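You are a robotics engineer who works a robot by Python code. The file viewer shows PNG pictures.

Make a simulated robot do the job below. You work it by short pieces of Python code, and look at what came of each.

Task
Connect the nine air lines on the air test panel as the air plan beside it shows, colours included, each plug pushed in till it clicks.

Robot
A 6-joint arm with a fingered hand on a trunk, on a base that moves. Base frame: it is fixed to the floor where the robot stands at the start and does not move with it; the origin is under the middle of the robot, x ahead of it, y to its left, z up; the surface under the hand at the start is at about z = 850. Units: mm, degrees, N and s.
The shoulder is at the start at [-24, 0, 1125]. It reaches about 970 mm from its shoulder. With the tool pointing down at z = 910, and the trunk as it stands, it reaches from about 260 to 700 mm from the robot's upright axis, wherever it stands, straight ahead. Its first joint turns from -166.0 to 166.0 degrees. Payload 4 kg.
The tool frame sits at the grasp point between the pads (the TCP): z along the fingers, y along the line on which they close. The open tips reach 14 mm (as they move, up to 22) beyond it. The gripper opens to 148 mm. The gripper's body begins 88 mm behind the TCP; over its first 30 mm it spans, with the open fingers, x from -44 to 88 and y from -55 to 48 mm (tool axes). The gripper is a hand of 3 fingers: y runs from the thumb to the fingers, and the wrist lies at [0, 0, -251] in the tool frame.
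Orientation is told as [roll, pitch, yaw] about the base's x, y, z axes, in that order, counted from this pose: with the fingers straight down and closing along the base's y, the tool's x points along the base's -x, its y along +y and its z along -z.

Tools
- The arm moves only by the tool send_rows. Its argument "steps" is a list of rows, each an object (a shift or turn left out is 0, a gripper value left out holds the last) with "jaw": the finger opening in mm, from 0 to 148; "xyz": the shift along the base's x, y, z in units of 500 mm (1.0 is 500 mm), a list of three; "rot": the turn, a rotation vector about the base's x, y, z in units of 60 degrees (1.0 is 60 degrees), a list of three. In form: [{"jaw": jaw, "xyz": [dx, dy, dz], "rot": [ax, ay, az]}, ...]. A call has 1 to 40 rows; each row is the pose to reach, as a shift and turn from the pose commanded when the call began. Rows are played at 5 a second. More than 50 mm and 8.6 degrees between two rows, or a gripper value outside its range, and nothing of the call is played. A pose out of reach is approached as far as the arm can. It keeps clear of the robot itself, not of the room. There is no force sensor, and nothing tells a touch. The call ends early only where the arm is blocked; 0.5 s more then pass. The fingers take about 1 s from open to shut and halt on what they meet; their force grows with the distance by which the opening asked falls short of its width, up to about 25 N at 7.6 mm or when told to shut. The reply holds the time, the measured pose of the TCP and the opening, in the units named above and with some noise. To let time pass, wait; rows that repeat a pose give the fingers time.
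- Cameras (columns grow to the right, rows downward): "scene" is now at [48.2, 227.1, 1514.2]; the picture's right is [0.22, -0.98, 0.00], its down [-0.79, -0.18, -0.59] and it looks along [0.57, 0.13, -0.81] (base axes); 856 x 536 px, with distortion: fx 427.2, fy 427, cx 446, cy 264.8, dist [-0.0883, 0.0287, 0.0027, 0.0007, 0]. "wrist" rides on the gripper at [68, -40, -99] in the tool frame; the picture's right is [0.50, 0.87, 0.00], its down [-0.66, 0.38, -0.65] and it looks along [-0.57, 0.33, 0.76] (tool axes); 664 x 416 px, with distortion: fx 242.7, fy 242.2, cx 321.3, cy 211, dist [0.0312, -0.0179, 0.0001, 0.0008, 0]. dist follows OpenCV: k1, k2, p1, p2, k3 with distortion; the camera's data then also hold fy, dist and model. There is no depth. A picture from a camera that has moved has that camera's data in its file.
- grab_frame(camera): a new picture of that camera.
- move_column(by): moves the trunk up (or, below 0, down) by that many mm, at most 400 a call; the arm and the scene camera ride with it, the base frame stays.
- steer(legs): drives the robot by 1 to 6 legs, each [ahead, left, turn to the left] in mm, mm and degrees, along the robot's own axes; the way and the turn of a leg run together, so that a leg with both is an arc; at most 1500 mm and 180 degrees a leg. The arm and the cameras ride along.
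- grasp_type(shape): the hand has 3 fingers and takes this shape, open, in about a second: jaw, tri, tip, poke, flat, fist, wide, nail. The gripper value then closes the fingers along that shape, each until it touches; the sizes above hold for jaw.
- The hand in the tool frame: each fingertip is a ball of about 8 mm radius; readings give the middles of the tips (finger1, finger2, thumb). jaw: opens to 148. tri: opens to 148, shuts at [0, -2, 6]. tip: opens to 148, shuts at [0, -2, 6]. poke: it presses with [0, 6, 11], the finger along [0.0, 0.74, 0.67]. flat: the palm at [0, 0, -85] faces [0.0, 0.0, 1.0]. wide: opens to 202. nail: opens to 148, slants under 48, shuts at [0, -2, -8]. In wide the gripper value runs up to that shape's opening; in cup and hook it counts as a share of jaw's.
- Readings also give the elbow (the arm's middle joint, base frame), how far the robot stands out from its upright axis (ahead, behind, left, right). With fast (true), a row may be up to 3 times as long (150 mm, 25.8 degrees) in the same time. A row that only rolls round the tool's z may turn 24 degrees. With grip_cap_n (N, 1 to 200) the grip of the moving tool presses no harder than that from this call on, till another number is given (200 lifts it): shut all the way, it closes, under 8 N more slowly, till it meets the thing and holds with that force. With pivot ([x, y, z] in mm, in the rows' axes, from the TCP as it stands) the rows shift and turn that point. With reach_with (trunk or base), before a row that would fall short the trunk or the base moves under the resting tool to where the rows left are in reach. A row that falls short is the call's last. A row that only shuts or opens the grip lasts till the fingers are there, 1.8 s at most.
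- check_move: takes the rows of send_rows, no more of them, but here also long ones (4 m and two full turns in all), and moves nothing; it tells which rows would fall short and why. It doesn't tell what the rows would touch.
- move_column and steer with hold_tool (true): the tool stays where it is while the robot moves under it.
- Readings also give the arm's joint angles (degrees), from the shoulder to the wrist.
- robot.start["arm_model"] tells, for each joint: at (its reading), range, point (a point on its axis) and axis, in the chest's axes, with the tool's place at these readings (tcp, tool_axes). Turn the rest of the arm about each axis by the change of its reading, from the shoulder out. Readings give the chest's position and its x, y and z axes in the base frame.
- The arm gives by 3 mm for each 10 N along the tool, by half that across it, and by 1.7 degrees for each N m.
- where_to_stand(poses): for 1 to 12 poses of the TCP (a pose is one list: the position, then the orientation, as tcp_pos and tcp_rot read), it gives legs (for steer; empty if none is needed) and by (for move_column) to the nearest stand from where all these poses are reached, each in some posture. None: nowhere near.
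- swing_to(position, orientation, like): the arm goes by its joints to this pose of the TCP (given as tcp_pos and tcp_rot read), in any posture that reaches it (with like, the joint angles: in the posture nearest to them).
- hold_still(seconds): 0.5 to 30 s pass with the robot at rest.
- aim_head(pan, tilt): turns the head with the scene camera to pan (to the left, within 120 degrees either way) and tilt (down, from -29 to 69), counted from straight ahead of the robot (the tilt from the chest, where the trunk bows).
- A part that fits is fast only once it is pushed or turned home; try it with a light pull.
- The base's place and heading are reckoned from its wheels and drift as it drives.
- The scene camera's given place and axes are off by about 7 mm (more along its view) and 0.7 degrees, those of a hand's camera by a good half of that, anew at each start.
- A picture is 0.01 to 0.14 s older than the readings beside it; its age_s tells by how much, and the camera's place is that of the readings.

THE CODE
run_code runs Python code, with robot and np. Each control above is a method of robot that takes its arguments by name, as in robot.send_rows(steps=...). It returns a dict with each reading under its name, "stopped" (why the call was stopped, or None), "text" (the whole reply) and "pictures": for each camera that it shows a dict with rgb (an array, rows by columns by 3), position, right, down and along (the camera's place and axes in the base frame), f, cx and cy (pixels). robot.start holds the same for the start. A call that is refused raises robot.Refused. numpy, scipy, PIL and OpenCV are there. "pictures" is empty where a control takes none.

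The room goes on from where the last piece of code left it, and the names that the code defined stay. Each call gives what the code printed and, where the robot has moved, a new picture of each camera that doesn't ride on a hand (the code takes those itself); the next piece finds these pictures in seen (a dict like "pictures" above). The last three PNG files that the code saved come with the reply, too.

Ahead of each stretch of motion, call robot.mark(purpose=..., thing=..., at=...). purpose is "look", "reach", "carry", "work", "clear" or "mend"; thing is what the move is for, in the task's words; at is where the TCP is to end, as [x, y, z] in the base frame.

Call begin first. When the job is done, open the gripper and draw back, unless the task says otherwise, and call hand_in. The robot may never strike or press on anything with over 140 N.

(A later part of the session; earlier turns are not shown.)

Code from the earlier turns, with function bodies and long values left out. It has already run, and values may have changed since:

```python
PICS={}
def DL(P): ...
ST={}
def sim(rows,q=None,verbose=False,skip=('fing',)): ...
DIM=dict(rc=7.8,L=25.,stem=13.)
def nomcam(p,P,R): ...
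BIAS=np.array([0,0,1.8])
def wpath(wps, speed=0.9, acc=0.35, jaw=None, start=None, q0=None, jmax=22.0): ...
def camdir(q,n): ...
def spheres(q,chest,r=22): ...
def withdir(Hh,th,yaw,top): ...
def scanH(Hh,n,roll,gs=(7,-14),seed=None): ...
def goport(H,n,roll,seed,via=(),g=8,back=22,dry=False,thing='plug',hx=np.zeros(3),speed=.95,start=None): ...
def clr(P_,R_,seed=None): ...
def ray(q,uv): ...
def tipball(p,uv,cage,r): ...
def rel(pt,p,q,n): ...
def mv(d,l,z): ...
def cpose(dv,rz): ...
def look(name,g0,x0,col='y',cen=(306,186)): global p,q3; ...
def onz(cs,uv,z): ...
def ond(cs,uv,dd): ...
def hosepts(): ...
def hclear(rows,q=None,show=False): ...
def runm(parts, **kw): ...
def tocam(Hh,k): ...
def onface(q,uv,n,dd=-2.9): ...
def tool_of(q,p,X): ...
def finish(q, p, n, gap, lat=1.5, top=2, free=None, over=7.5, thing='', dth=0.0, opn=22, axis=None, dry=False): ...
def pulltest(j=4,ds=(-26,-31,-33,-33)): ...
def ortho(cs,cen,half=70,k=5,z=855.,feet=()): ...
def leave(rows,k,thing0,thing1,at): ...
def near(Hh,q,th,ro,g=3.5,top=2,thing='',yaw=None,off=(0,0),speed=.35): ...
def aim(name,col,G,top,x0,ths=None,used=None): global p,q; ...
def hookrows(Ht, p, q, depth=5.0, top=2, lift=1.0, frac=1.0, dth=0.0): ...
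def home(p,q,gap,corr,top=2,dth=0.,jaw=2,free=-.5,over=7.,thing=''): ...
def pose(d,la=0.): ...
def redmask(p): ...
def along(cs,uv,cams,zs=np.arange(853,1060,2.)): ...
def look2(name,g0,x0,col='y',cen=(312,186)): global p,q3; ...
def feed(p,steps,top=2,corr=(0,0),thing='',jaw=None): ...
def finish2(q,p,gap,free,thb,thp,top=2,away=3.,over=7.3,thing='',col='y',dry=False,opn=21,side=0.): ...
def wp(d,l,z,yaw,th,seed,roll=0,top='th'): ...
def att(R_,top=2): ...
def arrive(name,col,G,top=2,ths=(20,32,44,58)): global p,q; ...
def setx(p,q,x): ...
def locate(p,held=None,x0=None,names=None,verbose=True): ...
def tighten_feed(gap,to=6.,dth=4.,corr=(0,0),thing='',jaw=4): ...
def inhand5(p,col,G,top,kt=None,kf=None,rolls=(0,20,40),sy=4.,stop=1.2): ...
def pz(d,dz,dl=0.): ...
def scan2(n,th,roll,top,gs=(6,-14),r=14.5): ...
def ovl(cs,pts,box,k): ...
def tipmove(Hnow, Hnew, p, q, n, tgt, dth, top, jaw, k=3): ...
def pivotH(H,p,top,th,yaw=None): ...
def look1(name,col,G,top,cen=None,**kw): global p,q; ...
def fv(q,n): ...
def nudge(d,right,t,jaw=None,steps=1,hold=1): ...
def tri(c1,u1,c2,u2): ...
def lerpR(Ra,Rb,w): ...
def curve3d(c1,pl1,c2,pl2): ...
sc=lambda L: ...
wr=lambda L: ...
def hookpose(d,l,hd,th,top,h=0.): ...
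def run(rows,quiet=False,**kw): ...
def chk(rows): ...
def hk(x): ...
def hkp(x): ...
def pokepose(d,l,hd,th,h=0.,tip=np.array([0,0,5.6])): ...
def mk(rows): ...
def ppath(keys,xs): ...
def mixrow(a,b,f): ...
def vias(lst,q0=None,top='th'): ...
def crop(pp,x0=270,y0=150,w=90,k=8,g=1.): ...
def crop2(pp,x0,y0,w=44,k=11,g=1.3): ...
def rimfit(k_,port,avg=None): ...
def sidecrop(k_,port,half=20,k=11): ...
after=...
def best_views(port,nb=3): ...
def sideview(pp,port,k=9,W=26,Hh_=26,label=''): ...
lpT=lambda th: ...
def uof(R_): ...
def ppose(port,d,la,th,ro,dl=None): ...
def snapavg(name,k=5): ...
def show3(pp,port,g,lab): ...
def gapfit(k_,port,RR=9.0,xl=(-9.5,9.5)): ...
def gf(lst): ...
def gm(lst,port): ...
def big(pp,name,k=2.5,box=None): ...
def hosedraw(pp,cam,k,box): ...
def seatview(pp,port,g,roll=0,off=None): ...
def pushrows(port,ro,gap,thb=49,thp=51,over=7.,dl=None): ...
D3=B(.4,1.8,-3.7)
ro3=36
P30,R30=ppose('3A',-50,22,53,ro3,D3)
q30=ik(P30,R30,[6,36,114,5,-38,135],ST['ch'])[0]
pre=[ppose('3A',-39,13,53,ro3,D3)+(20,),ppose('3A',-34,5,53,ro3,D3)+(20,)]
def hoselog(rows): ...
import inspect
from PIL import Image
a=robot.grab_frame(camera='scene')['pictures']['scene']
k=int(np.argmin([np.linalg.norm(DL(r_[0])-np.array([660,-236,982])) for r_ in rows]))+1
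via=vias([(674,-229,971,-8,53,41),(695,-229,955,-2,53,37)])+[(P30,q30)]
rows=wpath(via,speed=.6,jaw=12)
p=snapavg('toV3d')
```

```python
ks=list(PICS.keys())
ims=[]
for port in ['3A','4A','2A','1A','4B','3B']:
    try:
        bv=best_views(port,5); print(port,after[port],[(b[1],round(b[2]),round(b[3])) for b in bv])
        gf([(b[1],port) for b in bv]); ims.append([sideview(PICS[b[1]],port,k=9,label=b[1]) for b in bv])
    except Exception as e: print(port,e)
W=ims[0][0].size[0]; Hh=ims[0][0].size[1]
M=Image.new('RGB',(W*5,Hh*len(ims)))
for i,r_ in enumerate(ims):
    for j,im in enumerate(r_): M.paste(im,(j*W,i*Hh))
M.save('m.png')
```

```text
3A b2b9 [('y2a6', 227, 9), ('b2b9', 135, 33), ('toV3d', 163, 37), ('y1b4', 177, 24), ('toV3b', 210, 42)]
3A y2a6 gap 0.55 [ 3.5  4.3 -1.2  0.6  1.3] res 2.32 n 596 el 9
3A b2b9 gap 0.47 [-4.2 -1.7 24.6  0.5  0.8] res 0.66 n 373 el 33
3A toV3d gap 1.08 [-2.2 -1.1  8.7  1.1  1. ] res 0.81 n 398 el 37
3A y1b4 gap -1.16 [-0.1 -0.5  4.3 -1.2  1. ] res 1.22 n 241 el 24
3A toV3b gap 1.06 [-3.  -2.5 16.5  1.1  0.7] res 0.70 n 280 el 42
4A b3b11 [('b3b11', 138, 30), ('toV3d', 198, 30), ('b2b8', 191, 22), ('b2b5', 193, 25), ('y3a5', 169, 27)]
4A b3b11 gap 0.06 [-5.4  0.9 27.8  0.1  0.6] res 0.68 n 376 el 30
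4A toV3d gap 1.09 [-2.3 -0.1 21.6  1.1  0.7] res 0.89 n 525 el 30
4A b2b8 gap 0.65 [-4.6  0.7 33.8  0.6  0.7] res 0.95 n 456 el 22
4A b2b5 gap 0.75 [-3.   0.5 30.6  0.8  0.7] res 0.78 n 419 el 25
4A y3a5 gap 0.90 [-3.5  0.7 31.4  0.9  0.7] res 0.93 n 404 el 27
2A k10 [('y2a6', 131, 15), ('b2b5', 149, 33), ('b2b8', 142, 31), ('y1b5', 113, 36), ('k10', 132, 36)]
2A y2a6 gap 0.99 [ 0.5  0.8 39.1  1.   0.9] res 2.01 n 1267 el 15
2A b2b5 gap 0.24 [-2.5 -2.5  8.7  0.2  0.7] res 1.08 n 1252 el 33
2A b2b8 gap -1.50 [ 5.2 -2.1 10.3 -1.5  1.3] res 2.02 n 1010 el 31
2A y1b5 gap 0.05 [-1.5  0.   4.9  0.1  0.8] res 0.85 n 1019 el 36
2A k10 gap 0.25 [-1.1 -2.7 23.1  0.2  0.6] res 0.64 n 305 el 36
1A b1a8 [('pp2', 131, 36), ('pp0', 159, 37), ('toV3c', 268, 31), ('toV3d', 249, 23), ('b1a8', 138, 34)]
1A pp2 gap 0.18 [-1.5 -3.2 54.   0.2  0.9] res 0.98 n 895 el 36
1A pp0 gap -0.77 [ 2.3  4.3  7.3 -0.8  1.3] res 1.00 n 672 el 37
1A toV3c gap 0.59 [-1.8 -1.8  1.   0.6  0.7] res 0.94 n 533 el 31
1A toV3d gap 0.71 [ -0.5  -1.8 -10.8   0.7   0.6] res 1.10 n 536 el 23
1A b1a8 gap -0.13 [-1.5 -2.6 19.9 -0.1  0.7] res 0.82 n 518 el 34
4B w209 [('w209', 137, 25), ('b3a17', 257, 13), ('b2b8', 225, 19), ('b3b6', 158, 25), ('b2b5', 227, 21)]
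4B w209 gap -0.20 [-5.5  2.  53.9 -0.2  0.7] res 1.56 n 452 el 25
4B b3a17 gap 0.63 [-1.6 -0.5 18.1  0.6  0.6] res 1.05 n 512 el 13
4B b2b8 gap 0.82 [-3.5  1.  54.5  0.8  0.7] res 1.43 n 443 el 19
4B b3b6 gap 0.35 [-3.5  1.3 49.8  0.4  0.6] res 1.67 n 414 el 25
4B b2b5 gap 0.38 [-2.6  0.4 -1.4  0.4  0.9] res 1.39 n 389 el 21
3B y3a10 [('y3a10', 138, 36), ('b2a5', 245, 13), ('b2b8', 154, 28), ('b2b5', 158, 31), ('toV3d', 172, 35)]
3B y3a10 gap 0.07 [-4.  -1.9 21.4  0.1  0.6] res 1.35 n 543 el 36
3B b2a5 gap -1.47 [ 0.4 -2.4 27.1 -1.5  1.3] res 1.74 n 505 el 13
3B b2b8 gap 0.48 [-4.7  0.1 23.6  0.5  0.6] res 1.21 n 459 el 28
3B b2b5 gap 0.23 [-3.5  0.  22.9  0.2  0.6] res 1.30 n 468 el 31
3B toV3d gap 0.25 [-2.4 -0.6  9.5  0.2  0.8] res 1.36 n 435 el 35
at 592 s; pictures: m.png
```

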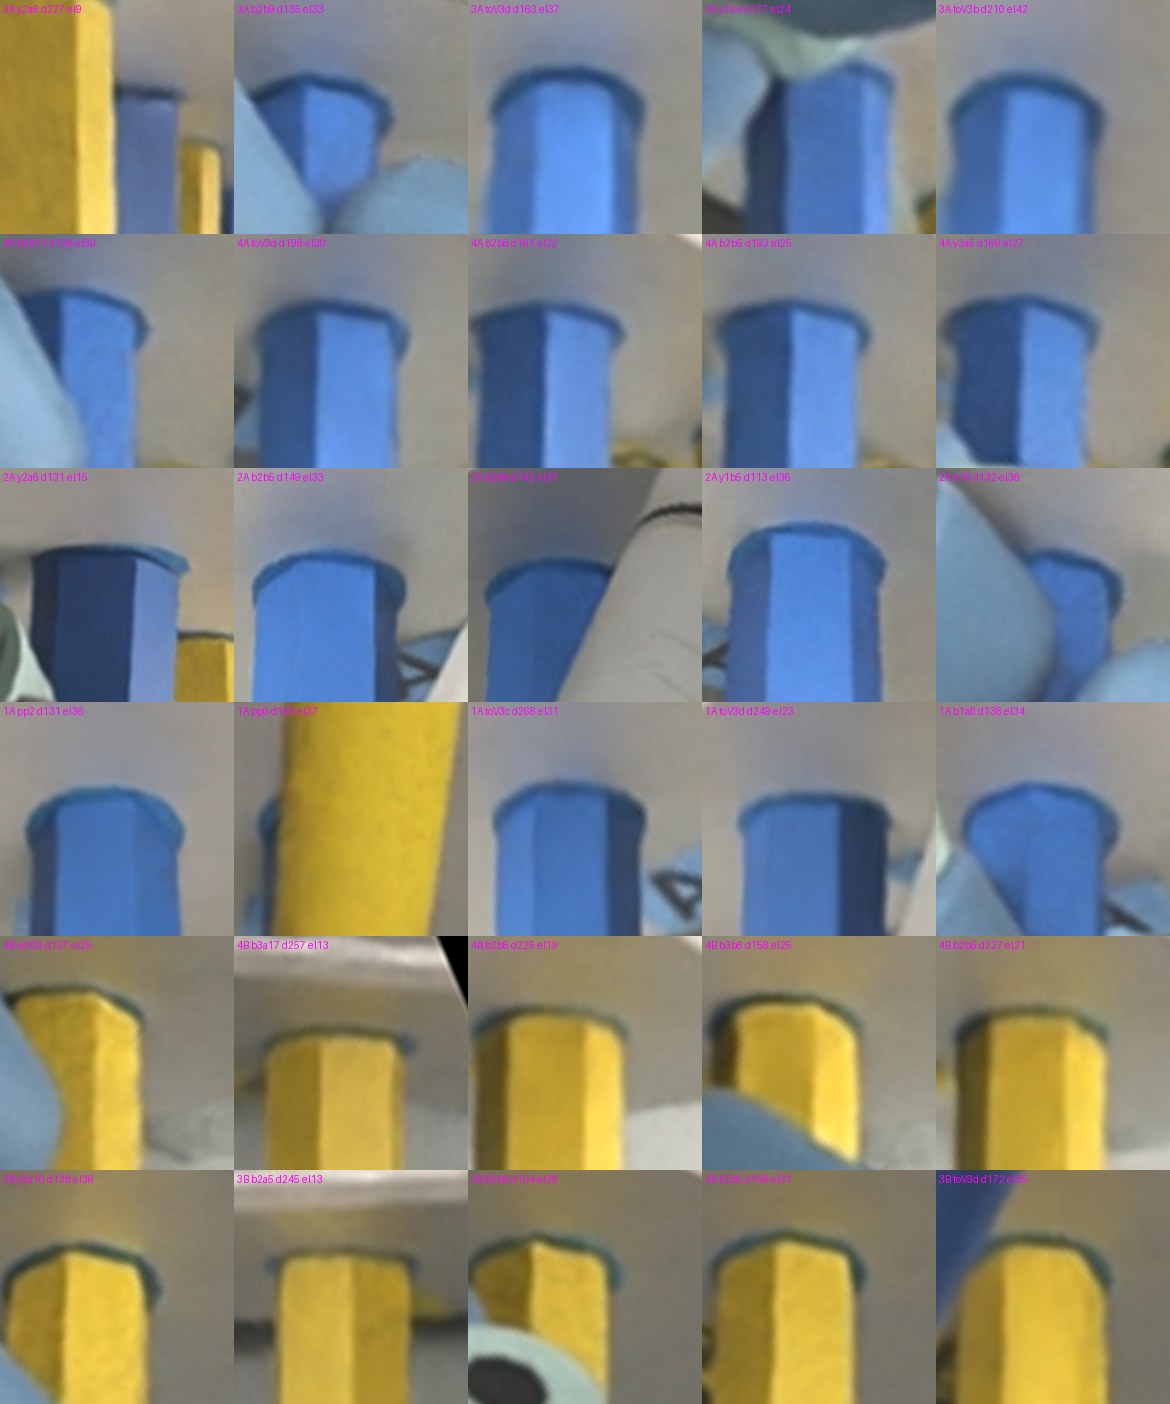

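```python
sim(pre)
r=run(pre+[pre[-1]])
p=snapavg('p3a0'); Image.fromarray(p['rgb']).resize((1328,832),Image.LANCZOS).save('w.png')
im=seatview(p,'3A',.5,off=-D3-BIAS); 
(im if hasattr(im,'save') else Image.fromarray(im)).save('o.png')
gf([('p3a0','3A'),('p3a0','3B'),('p3a0','4A'),('p3a0','4B')])
```

```text
rows 2 end q [  6.19  38.29 112.67   1.37 -39.37 138.05] max dq 3 max err 0.0 clear (32, 'plugs', 'cam', 1)
t 592.8 tcp [ 726.03 -243.81  931.7 ] err [-3.23  0.1   3.16] rot err 0.25 open 20.5 q [  6.3  37.8 113.2   1.2 -39.4 138. ]
3A p3a0 gap -0.57 [-3.  -3.7 18.4 -0.6  0.7] res 1.04 n 388 el 35
3B p3a0 gap 0.33 [-2.2 -1.5  8.5  0.3  0.7] res 1.31 n 527 el 33
4A p3a0 gap 0.83 [-2.3 -0.9 21.   0.8  0.6] res 1.08 n 620 el 28
4B p3a0 gap 0.51 [ 0.5 -1.3 29.9  0.5  0.6] res 1.80 n 512 el 24
at 593 s; pictures: scene, w.png, o.png
```

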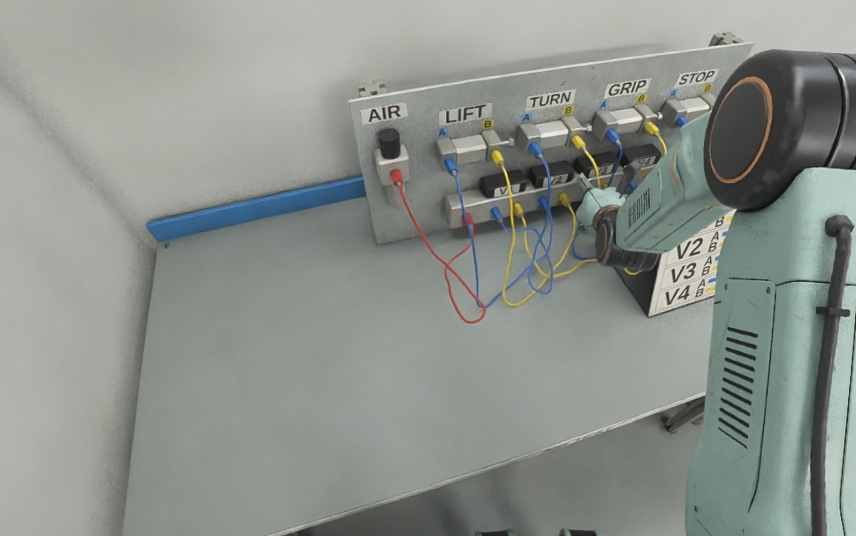

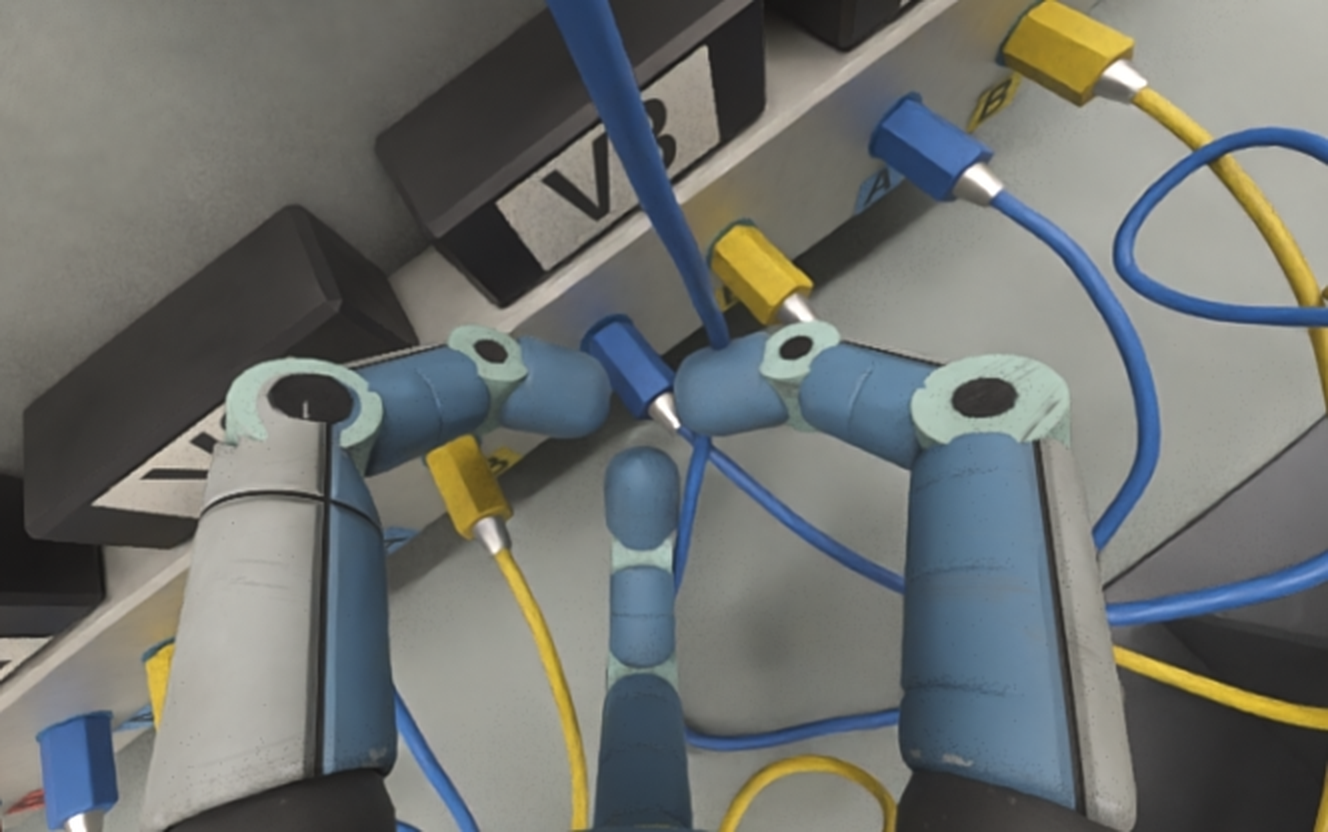

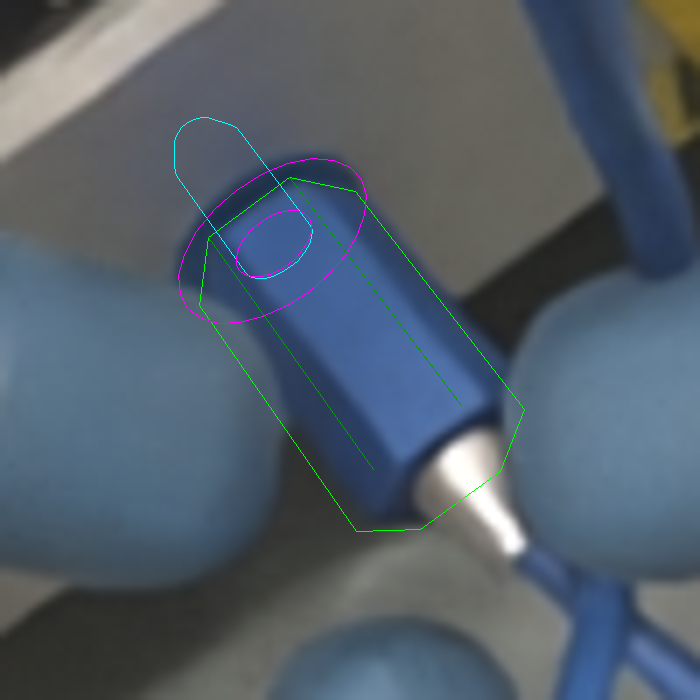

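```python
rows=pushrows('3A',ro3,1.5,thb=53,thp=53,over=6.3,dl=D3)
sim(rows); chk(rows)
robot.mark(purpose='work',thing='blue plug at V3 A',at=[float(v) for v in rows[-1][0]])
r=run(rows[:2],grip_cap_n=200)
p=snapavg('p3a1'); Image.fromarray(p['rgb'][120:280,240:420]).resize((1260,1120),Image.LANCZOS).save('w.png')
print(ST['tips'])
```

```text
rows 7 end q [  5.93  39.61 110.13   1.79 -38.12 137.81] max dq 1 max err 0.0 clear (22, 'plugs', 'cam', 5)
every row is in reach
fingertips at the last pose, as now bent (base frame): [[770.0, -39.0, 936.0], [764.0, -16.0, 917.0], [779.0, -11.0, 943.0]]
t 594.3 tcp [ 730.37 -245.01  927.6 ] err [-1.57  1.57  2.7 ] rot err 0.08 open 7.3 q [  6.5  38.5 112.3   0.9 -39.2 138.2]
[[ 11.4   2.3  -8.4]
 [-11.2   6.   -7.2]
 [ -0.3 -10.9  -8.9]]
at 594 s; pictures: scene, w.png
```

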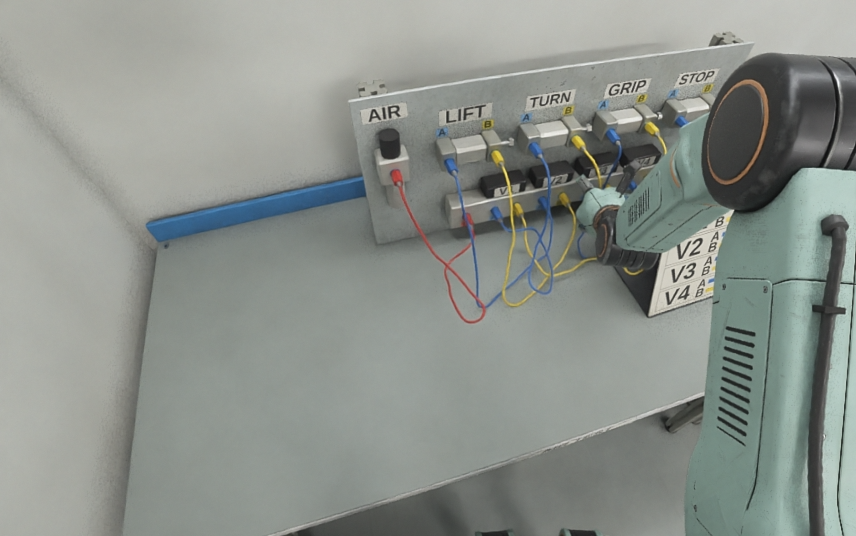

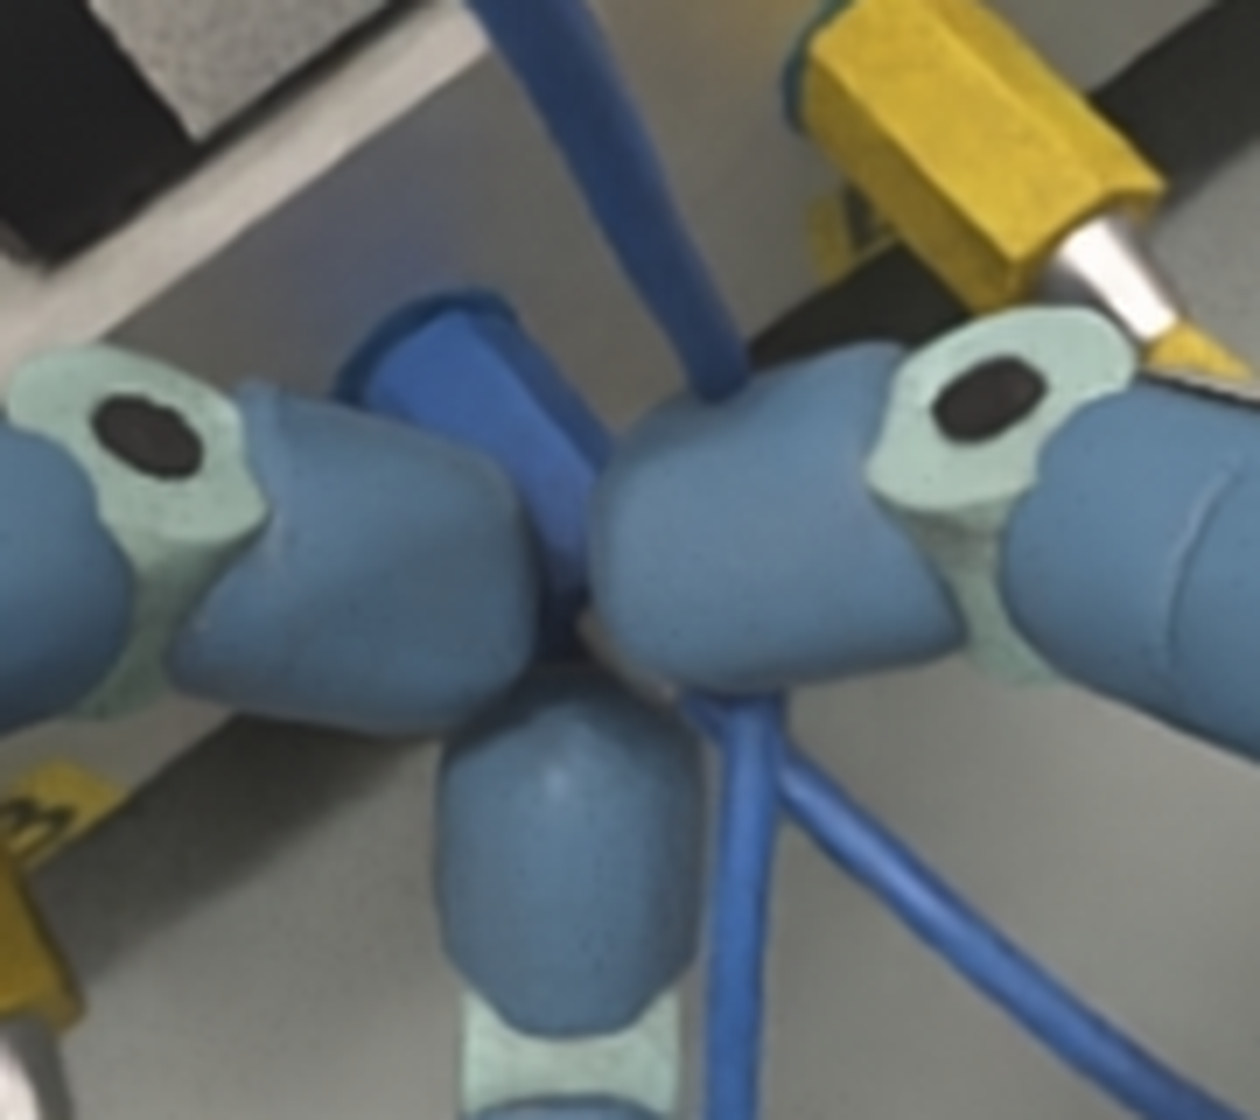

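```python
r=run(rows[2:],grip_cap_n=200)
p=snapavg('p3a2'); 
A=Image.fromarray(PICS['p3a1']['rgb'][120:280,240:420]).resize((900,800),Image.LANCZOS); Bm=Image.fromarray(p['rgb'][120:280,240:420]).resize((900,800),Image.LANCZOS)
M=Image.new('RGB',(1800,800)); M.paste(A,(0,0)); M.paste(Bm,(900,0)); M.save('w.png')
print(ST['tips'])
gf([('p3a1','3A'),('p3a2','3A'),('p3a2','3B'),('p3a2','4A'),('p3a2','4B')])
```

```text
t 595.9 tcp [ 732.82 -245.54  929.4 ] err [-7.92  0.76  4.  ] rot err 0.22 open 9.6 q [  6.1  38.7 111.5   1.7 -38.4 137.7]
[[ 11.9   7.   -7. ]
 [-11.1   7.1  -7.1]
 [  0.5 -12.3  -8.3]]
3A p3a1 gap 0.87 [-3.4 -2.1 70.8  0.9  0.8] res 0.73 n 421 el 35
3A p3a2 gap 0.61 [-1.9 -1.9 11.4  0.6  0.8] res 0.63 n 395 el 33
3B p3a2 gap 0.33 [-2.4 -1.2  8.1  0.3  0.7] res 1.09 n 581 el 32
4A p3a2 gap 0.88 [-2.4 -0.5 21.9  0.9  0.6] res 0.74 n 715 el 26
4B p3a2 gap 0.53 [-2.3 -0.2 51.5  0.5  0.7] res 1.23 n 779 el 22
at 596 s; pictures: scene, w.png
```

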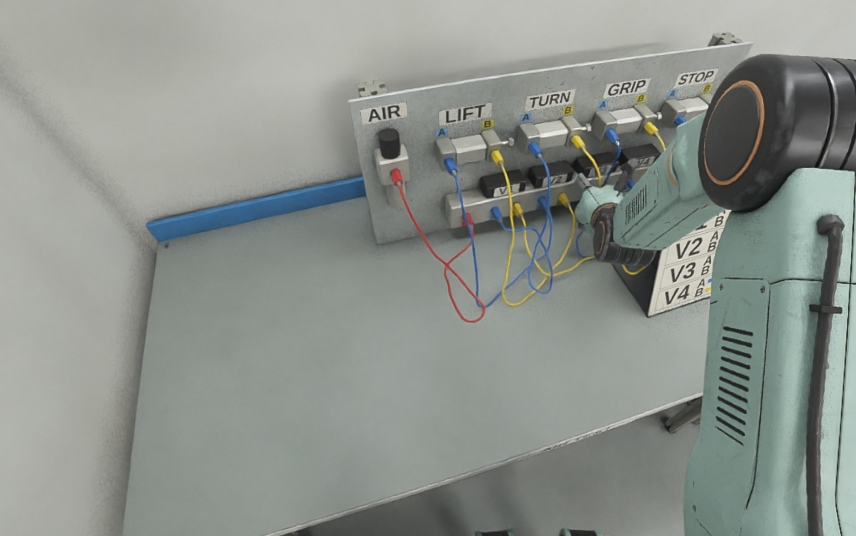

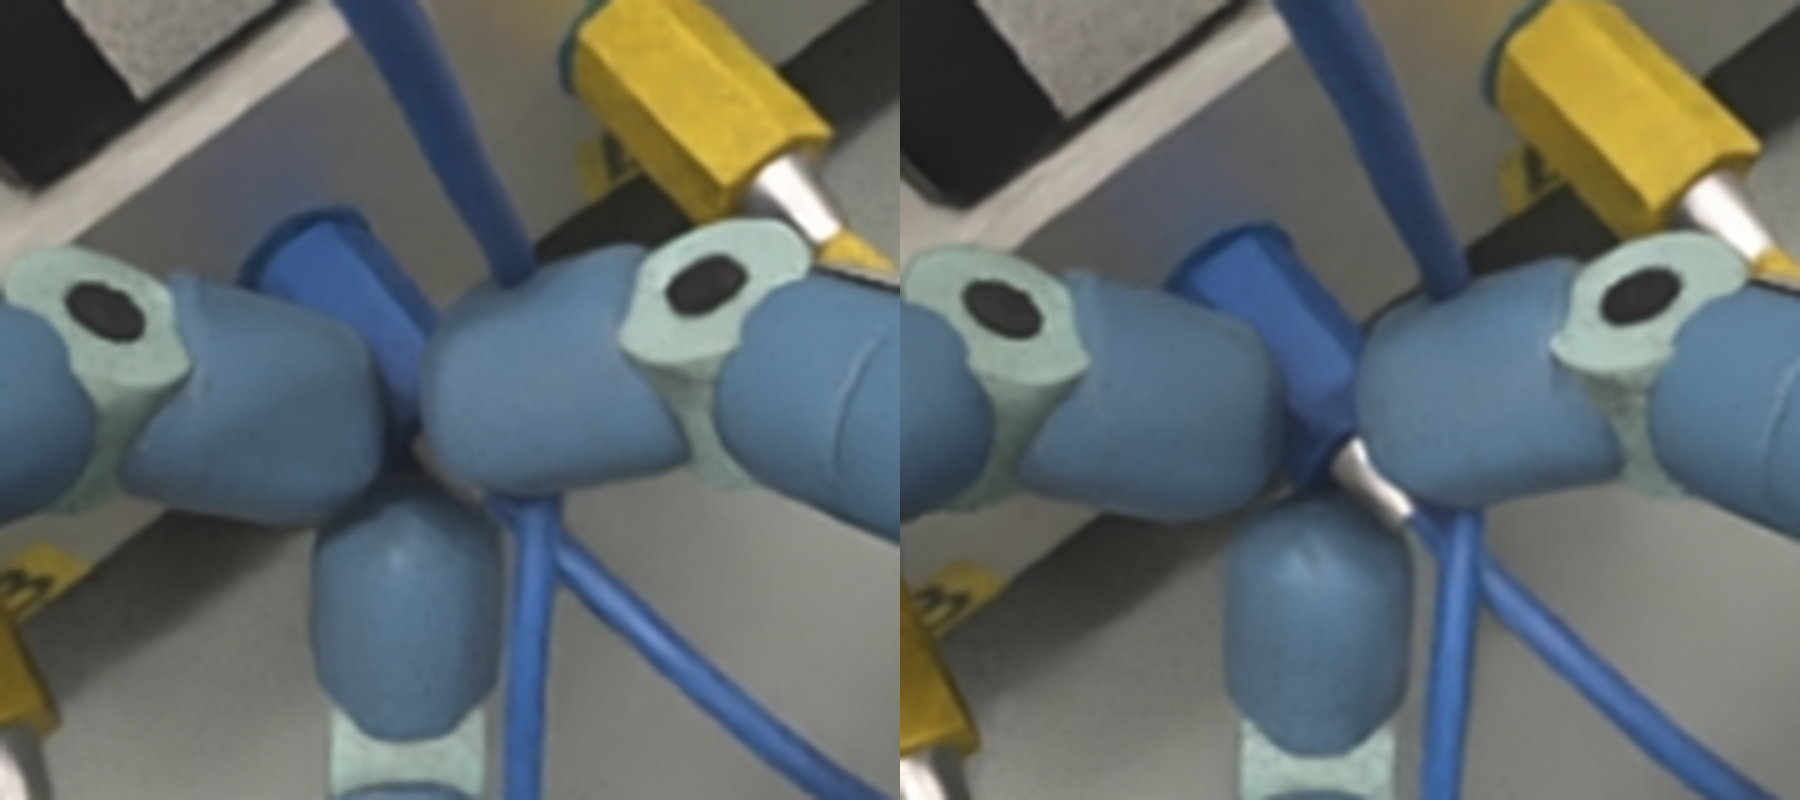

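```python
fp=ST['fin']['pose']
rows2=[fp(-28.8+6.3+1.3)+(8,),fp(-28.8+6.3+2.6)+(8,)]; rows2.append(rows2[-1])
sim(rows2)
r=run(rows2,grip_cap_n=200)
p=snapavg('p3a3'); 
A=Image.fromarray(PICS['p3a2']['rgb'][120:280,240:420]).resize((900,800),Image.LANCZOS); Bm=Image.fromarray(p['rgb'][120:280,240:420]).resize((900,800),Image.LANCZOS)
M=Image.new('RGB',(1800,800)); M.paste(A,(0,0)); M.paste(Bm,(900,0)); M.save('w.png')
print(ST['tips'])
gf([('p3a3','3A'),('p3a3','3B'),('p3a3','4A'),('p3a3','4B')])
```

```text
rows 3 end q [  5.86  40.21 109.06   1.93 -37.59 137.69] max dq 2 max err 0.0 clear (20, 'plugs', 'cam', 1)
t 597.0 tcp [ 732.66 -245.39  929.6 ] err [-10.68   0.94   4.2 ] rot err 0.41 open 8.9 q [  6.1  38.7 111.3   1.8 -37.9 137.6]
[[ 11.9   7.   -7. ]
 [-12.2   6.8  -8.1]
 [  0.5 -12.3  -8.3]]
3A p3a3 gap 0.34 [-2.  -1.8 11.4  0.3  0.7] res 0.58 n 368 el 33
3B p3a3 gap 0.32 [-2.3 -1.3  8.4  0.3  0.7] res 1.12 n 579 el 31
4A p3a3 gap -1.33 [-2.3 -2.8 21.5 -1.3  0.6] res 1.16 n 726 el 26
4B p3a3 gap 0.51 [-2.2 -0.5 51.2  0.5  0.6] res 1.21 n 767 el 22
at 597 s; pictures: scene, w.png
```

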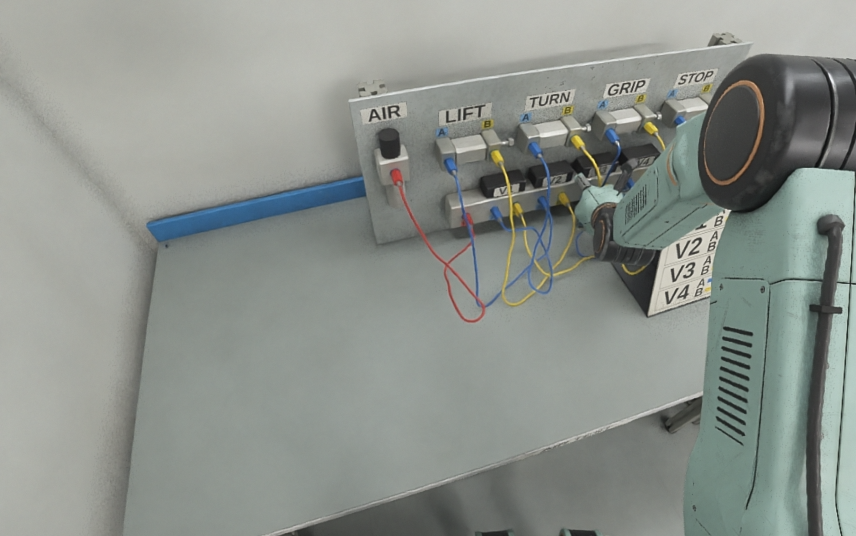

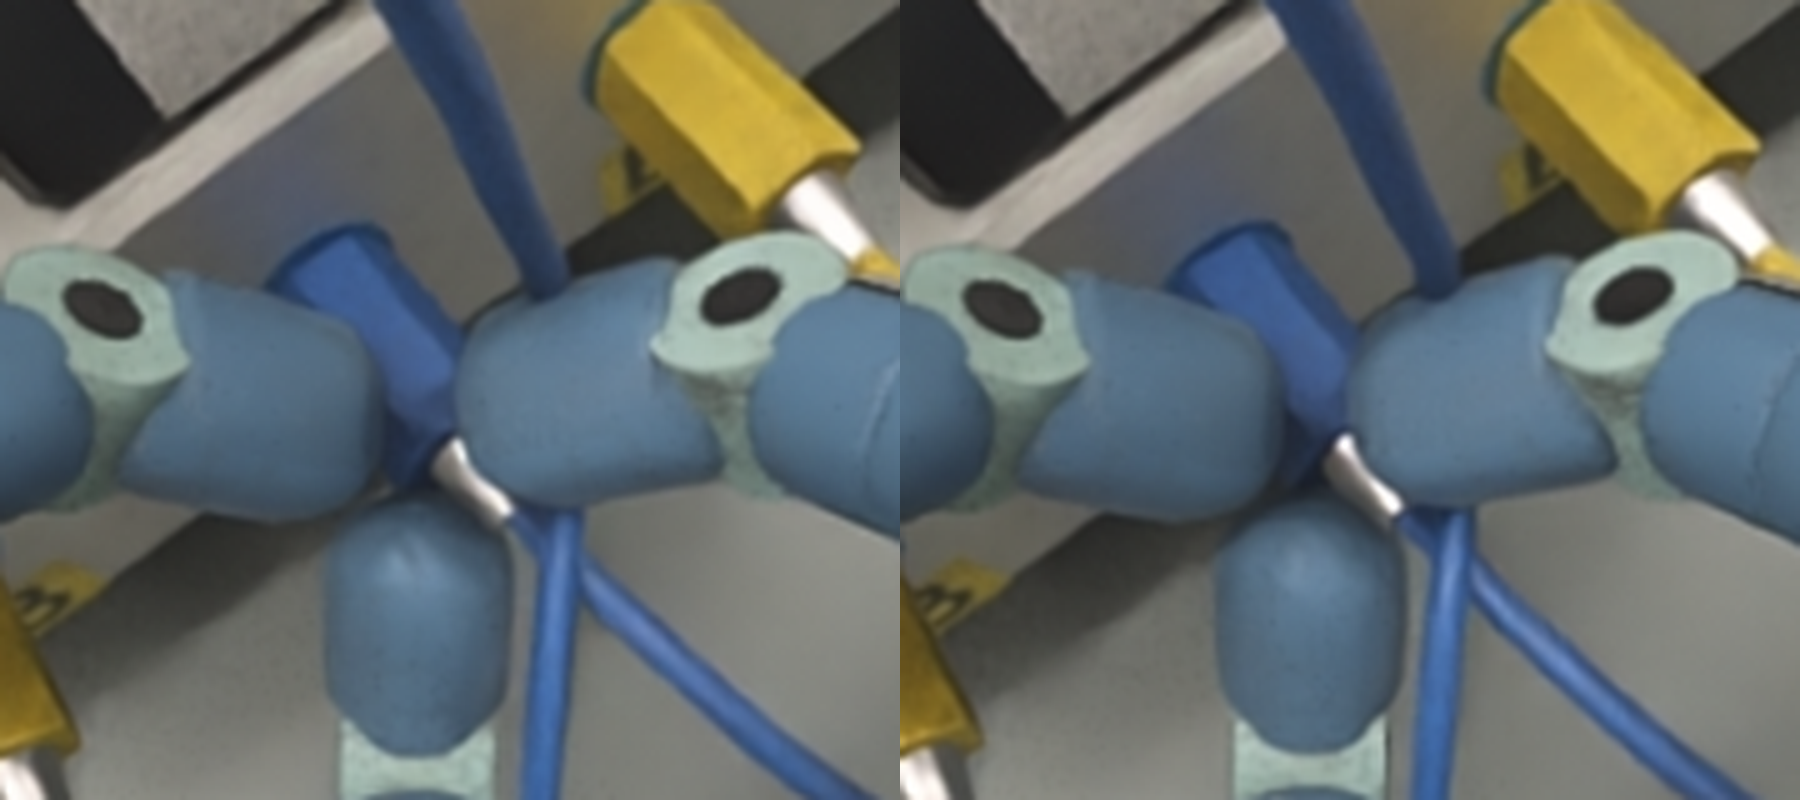

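```python
back3=[fp(-27)+(10,),ppose('3A',-31.5,1,53,ro3,D3)+(20,),pre[1]]
sim(back3)
robot.mark(purpose='clear',thing='blue plug at V3 A',at=[float(v) for v in P30])
r=run(back3)
p=snapavg('p3a4')
A=Image.fromarray(PICS['p3a0']['rgb'][100:260,260:440]).resize((900,800),Image.LANCZOS); Bm=Image.fromarray(p['rgb'][100:260,260:440]).resize((900,800),Image.LANCZOS)
M=Image.new('RGB',(1800,800)); M.paste(A,(0,0)); M.paste(Bm,(900,0)); M.save('w.png')
gf([('p3a4','3A'),('p3a4','3B'),('p3a4','4A'),('p3a4','4B')])
gf([('toV3a','P'),('toV3a','AIR'),('toV3a','LA'),('toV3a','1A'),('toV3a','1B'),('toV3b','P')])
```

```text
rows 3 end q [  6.22  38.82 112.07   1.33 -39.16 138.04] max dq 1 max err 0.0 clear (26, 'plugs', 'cam', 0)
t 598.1 tcp [ 725.56 -242.94  930.8 ] err [-3.7   0.97  2.26] rot err 0.19 open 19.2 q [  6.4  37.9 113.1   1.1 -39.4 138.1]
3A p3a4 gap -0.04 [-3.4 -3.1 11.1 -0.   0.7] res 0.57 n 425 el 36
3B p3a4 gap 0.27 [-3.6 -2.3 10.   0.3  0.7] res 1.32 n 548 el 33
4A p3a4 gap 0.75 [-3.5 -1.8 21.8  0.7  0.7] res 0.94 n 632 el 28
4B p3a4 gap 0.65 [-3.3 -1.5 49.9  0.7  0.6] res 1.18 n 676 el 24
P toV3a gap 0.27 [ 0.2 -2.7  6.   0.3  0.9] res 0.78 n 144 el 42
AIR toV3a gap 0.31 [ 0.8 -2.  25.9  0.3  0.9] res 1.02 n 433 el 45
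LA toV3a gap 0.91 [ 1.4 -1.7 -1.4  0.9  1.2] res 0.86 n 581 el 59
1A toV3a gap 0.11 [ 0.5 -2.8 45.4  0.1  0.9] res 1.13 n 174 el 43
1B toV3a gap 1.12 [-0.2 -2.6  7.9  1.1  0.6] res 1.46 n 203 el 42
P toV3b gap 0.49 [-0.1 -3.3 27.1  0.5  0.8] res 1.03 n 350 el 27
at 598 s; pictures: scene, w.png
```

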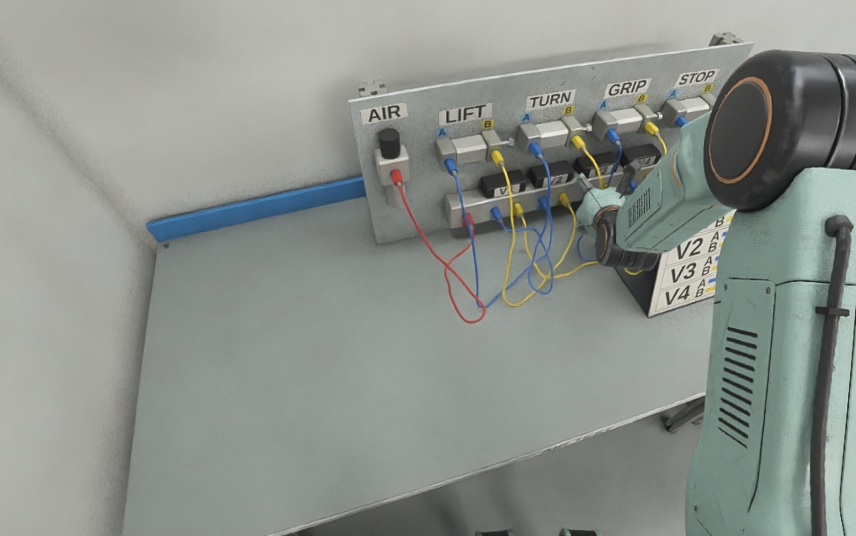

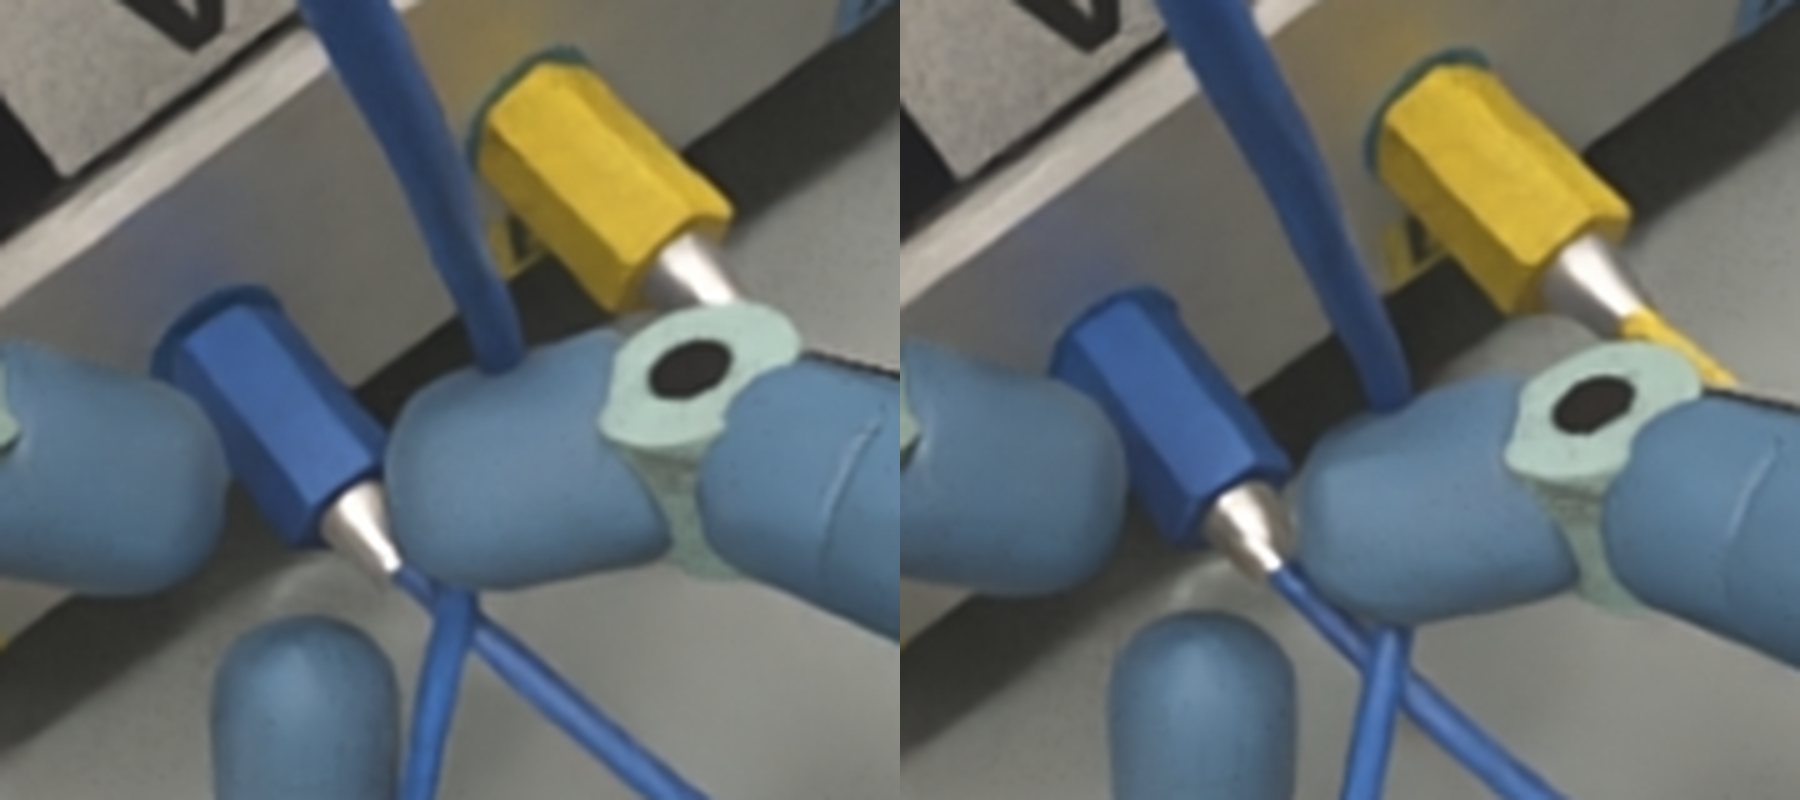

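```python
ks=list(PICS.keys()); print(after); i0=min(ks.index(v) for v in after.values())
print([(k_,DL(PICS[k_]['P']).round(0).astype(int).tolist()) for k_ in ks[ks.index('k10'):]])
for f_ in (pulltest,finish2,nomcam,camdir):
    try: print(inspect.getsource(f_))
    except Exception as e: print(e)
print(DIM)
```

```text
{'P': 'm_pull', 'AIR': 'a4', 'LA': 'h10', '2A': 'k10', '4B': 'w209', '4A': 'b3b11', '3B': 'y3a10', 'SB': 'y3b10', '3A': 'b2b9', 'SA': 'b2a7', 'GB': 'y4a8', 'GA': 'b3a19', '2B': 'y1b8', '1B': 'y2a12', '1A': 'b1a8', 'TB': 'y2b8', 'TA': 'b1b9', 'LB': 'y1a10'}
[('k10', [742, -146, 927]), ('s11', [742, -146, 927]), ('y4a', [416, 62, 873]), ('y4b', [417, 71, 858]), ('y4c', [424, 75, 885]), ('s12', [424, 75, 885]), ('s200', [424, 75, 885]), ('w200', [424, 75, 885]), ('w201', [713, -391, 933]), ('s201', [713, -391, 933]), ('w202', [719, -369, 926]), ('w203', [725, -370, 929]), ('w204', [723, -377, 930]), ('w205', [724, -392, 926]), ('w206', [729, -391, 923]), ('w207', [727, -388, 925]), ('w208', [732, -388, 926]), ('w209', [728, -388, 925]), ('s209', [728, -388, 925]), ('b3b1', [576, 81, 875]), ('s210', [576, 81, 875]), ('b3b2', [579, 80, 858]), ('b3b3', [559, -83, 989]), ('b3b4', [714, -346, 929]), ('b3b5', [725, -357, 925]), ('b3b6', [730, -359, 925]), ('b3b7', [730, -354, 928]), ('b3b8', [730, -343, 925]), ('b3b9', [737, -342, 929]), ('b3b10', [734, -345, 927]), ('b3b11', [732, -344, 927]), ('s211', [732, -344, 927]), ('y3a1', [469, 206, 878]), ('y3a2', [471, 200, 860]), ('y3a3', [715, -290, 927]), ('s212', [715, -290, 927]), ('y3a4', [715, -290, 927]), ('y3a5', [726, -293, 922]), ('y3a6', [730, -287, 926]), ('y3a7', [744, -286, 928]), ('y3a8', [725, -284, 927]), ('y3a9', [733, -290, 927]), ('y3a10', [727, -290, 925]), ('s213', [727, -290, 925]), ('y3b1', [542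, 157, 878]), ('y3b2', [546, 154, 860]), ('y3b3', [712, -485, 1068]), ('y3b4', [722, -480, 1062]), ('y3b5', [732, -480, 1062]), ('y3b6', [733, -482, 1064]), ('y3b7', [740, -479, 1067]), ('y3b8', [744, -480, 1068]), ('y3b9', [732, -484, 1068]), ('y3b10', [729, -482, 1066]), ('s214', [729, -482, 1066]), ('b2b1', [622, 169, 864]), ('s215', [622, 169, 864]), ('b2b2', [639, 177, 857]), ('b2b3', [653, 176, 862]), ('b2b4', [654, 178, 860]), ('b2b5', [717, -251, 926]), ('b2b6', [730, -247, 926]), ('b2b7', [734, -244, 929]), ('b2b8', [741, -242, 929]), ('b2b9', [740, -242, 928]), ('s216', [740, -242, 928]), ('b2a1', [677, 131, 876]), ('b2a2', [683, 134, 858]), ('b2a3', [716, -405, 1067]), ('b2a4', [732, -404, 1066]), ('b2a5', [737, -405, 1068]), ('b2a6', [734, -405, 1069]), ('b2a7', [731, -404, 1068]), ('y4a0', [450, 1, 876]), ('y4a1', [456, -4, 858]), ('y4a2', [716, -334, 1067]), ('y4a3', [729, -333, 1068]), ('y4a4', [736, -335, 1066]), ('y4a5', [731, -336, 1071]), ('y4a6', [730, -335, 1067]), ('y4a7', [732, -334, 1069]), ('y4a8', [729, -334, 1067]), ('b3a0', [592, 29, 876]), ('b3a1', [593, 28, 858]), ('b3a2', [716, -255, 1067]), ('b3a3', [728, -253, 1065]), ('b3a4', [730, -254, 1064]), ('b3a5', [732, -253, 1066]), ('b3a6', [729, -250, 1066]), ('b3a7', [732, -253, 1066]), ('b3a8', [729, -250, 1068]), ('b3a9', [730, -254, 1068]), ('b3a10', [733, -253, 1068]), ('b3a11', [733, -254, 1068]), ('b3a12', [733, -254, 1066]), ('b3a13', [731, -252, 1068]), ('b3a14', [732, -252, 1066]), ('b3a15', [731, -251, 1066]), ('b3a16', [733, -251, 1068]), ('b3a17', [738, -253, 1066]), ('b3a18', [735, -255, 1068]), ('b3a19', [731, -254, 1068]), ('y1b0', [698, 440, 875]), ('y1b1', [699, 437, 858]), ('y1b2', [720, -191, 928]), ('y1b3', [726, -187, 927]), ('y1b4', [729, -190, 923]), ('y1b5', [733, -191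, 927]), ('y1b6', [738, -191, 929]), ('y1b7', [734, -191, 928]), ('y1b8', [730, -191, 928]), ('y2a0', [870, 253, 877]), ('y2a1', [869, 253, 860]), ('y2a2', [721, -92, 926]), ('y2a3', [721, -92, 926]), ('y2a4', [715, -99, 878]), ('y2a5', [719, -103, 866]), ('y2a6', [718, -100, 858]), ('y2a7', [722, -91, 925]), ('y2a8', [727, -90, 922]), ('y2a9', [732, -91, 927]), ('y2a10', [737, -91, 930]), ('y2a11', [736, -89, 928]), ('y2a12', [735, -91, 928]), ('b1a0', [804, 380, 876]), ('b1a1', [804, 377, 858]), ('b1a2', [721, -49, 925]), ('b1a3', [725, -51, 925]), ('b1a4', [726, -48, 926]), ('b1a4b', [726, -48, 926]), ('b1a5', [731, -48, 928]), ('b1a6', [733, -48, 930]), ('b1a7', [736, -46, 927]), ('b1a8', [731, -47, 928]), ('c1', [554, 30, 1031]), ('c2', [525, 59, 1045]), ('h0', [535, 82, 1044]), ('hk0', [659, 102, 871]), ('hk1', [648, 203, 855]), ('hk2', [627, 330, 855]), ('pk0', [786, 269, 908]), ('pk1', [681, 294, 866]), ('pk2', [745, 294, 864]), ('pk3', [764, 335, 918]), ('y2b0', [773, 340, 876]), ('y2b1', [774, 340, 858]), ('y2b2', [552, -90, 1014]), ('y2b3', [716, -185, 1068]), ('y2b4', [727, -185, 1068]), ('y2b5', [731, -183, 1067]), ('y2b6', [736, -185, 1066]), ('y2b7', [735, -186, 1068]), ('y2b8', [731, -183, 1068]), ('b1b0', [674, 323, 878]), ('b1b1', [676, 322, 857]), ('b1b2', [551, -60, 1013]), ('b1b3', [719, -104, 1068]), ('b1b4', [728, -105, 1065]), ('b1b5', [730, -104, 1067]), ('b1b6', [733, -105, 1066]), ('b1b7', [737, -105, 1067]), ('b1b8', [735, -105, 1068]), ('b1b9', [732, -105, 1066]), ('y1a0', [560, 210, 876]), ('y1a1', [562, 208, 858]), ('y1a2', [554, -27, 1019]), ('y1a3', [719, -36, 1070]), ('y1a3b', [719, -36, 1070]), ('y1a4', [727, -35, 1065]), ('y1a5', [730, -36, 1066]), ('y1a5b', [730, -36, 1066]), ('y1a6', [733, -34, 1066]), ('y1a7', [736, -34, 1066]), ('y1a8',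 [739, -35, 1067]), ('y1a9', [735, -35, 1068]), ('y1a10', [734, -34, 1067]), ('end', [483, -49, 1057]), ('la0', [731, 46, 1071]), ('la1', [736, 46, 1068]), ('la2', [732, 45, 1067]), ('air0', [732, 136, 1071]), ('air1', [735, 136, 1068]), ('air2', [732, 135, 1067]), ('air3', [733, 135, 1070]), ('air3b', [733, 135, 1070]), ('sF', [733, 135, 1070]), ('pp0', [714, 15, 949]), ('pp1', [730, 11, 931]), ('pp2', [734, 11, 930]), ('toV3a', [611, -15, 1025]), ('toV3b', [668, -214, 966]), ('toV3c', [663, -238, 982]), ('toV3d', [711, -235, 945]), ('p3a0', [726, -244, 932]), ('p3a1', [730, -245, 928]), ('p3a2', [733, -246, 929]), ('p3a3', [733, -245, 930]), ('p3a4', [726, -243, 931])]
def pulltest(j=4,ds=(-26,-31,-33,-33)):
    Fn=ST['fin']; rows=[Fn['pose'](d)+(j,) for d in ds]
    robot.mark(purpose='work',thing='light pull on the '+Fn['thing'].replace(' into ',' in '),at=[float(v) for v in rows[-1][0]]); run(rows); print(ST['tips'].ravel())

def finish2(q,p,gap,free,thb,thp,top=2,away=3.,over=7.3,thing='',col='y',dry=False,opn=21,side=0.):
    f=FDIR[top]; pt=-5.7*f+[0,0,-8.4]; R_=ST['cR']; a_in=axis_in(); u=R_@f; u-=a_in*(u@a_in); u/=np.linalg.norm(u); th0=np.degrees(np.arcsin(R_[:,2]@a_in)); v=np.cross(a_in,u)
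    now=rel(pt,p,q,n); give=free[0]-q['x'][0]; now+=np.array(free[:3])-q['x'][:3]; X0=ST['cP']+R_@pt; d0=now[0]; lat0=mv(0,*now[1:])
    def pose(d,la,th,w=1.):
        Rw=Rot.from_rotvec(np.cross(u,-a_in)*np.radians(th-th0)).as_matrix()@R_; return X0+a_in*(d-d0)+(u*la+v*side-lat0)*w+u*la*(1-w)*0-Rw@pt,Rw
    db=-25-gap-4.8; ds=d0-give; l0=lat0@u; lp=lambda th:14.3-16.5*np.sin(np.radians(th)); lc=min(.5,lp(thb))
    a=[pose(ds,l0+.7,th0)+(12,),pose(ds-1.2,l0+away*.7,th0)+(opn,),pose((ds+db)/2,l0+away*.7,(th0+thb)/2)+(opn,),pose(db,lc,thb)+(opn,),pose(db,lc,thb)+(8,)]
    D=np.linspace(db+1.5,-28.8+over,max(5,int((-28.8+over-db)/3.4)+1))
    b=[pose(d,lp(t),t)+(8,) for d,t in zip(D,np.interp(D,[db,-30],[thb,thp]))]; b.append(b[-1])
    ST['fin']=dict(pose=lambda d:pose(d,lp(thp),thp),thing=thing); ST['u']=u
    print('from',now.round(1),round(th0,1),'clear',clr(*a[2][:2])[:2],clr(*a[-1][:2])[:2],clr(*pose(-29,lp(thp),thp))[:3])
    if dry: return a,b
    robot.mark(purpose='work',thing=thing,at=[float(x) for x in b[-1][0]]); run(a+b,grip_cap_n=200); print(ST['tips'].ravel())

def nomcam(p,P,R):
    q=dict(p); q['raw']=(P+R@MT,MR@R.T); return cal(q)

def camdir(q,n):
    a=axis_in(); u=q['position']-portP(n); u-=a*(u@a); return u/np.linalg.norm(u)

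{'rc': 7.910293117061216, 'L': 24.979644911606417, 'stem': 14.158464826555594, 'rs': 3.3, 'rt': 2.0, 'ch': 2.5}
at 598 s; pictures: none, as the robot has not moved
```

```python
p=snapavg('p3a5',16)
ims=[sideview(p,k_,k=9,W=30,Hh_=70,label='') for k_ in ['2B','3A','3B','4A','4B']]+[sideview(PICS['p3a0'],'3A',k=9,W=30,Hh_=70,label='before')]
M=Image.new('RGB',(270*6,630))
for i,im in enumerate(ims): M.paste(im,(270*i,0))
M.save('m.png')
```

```text
at 598 s; pictures: m.png
```

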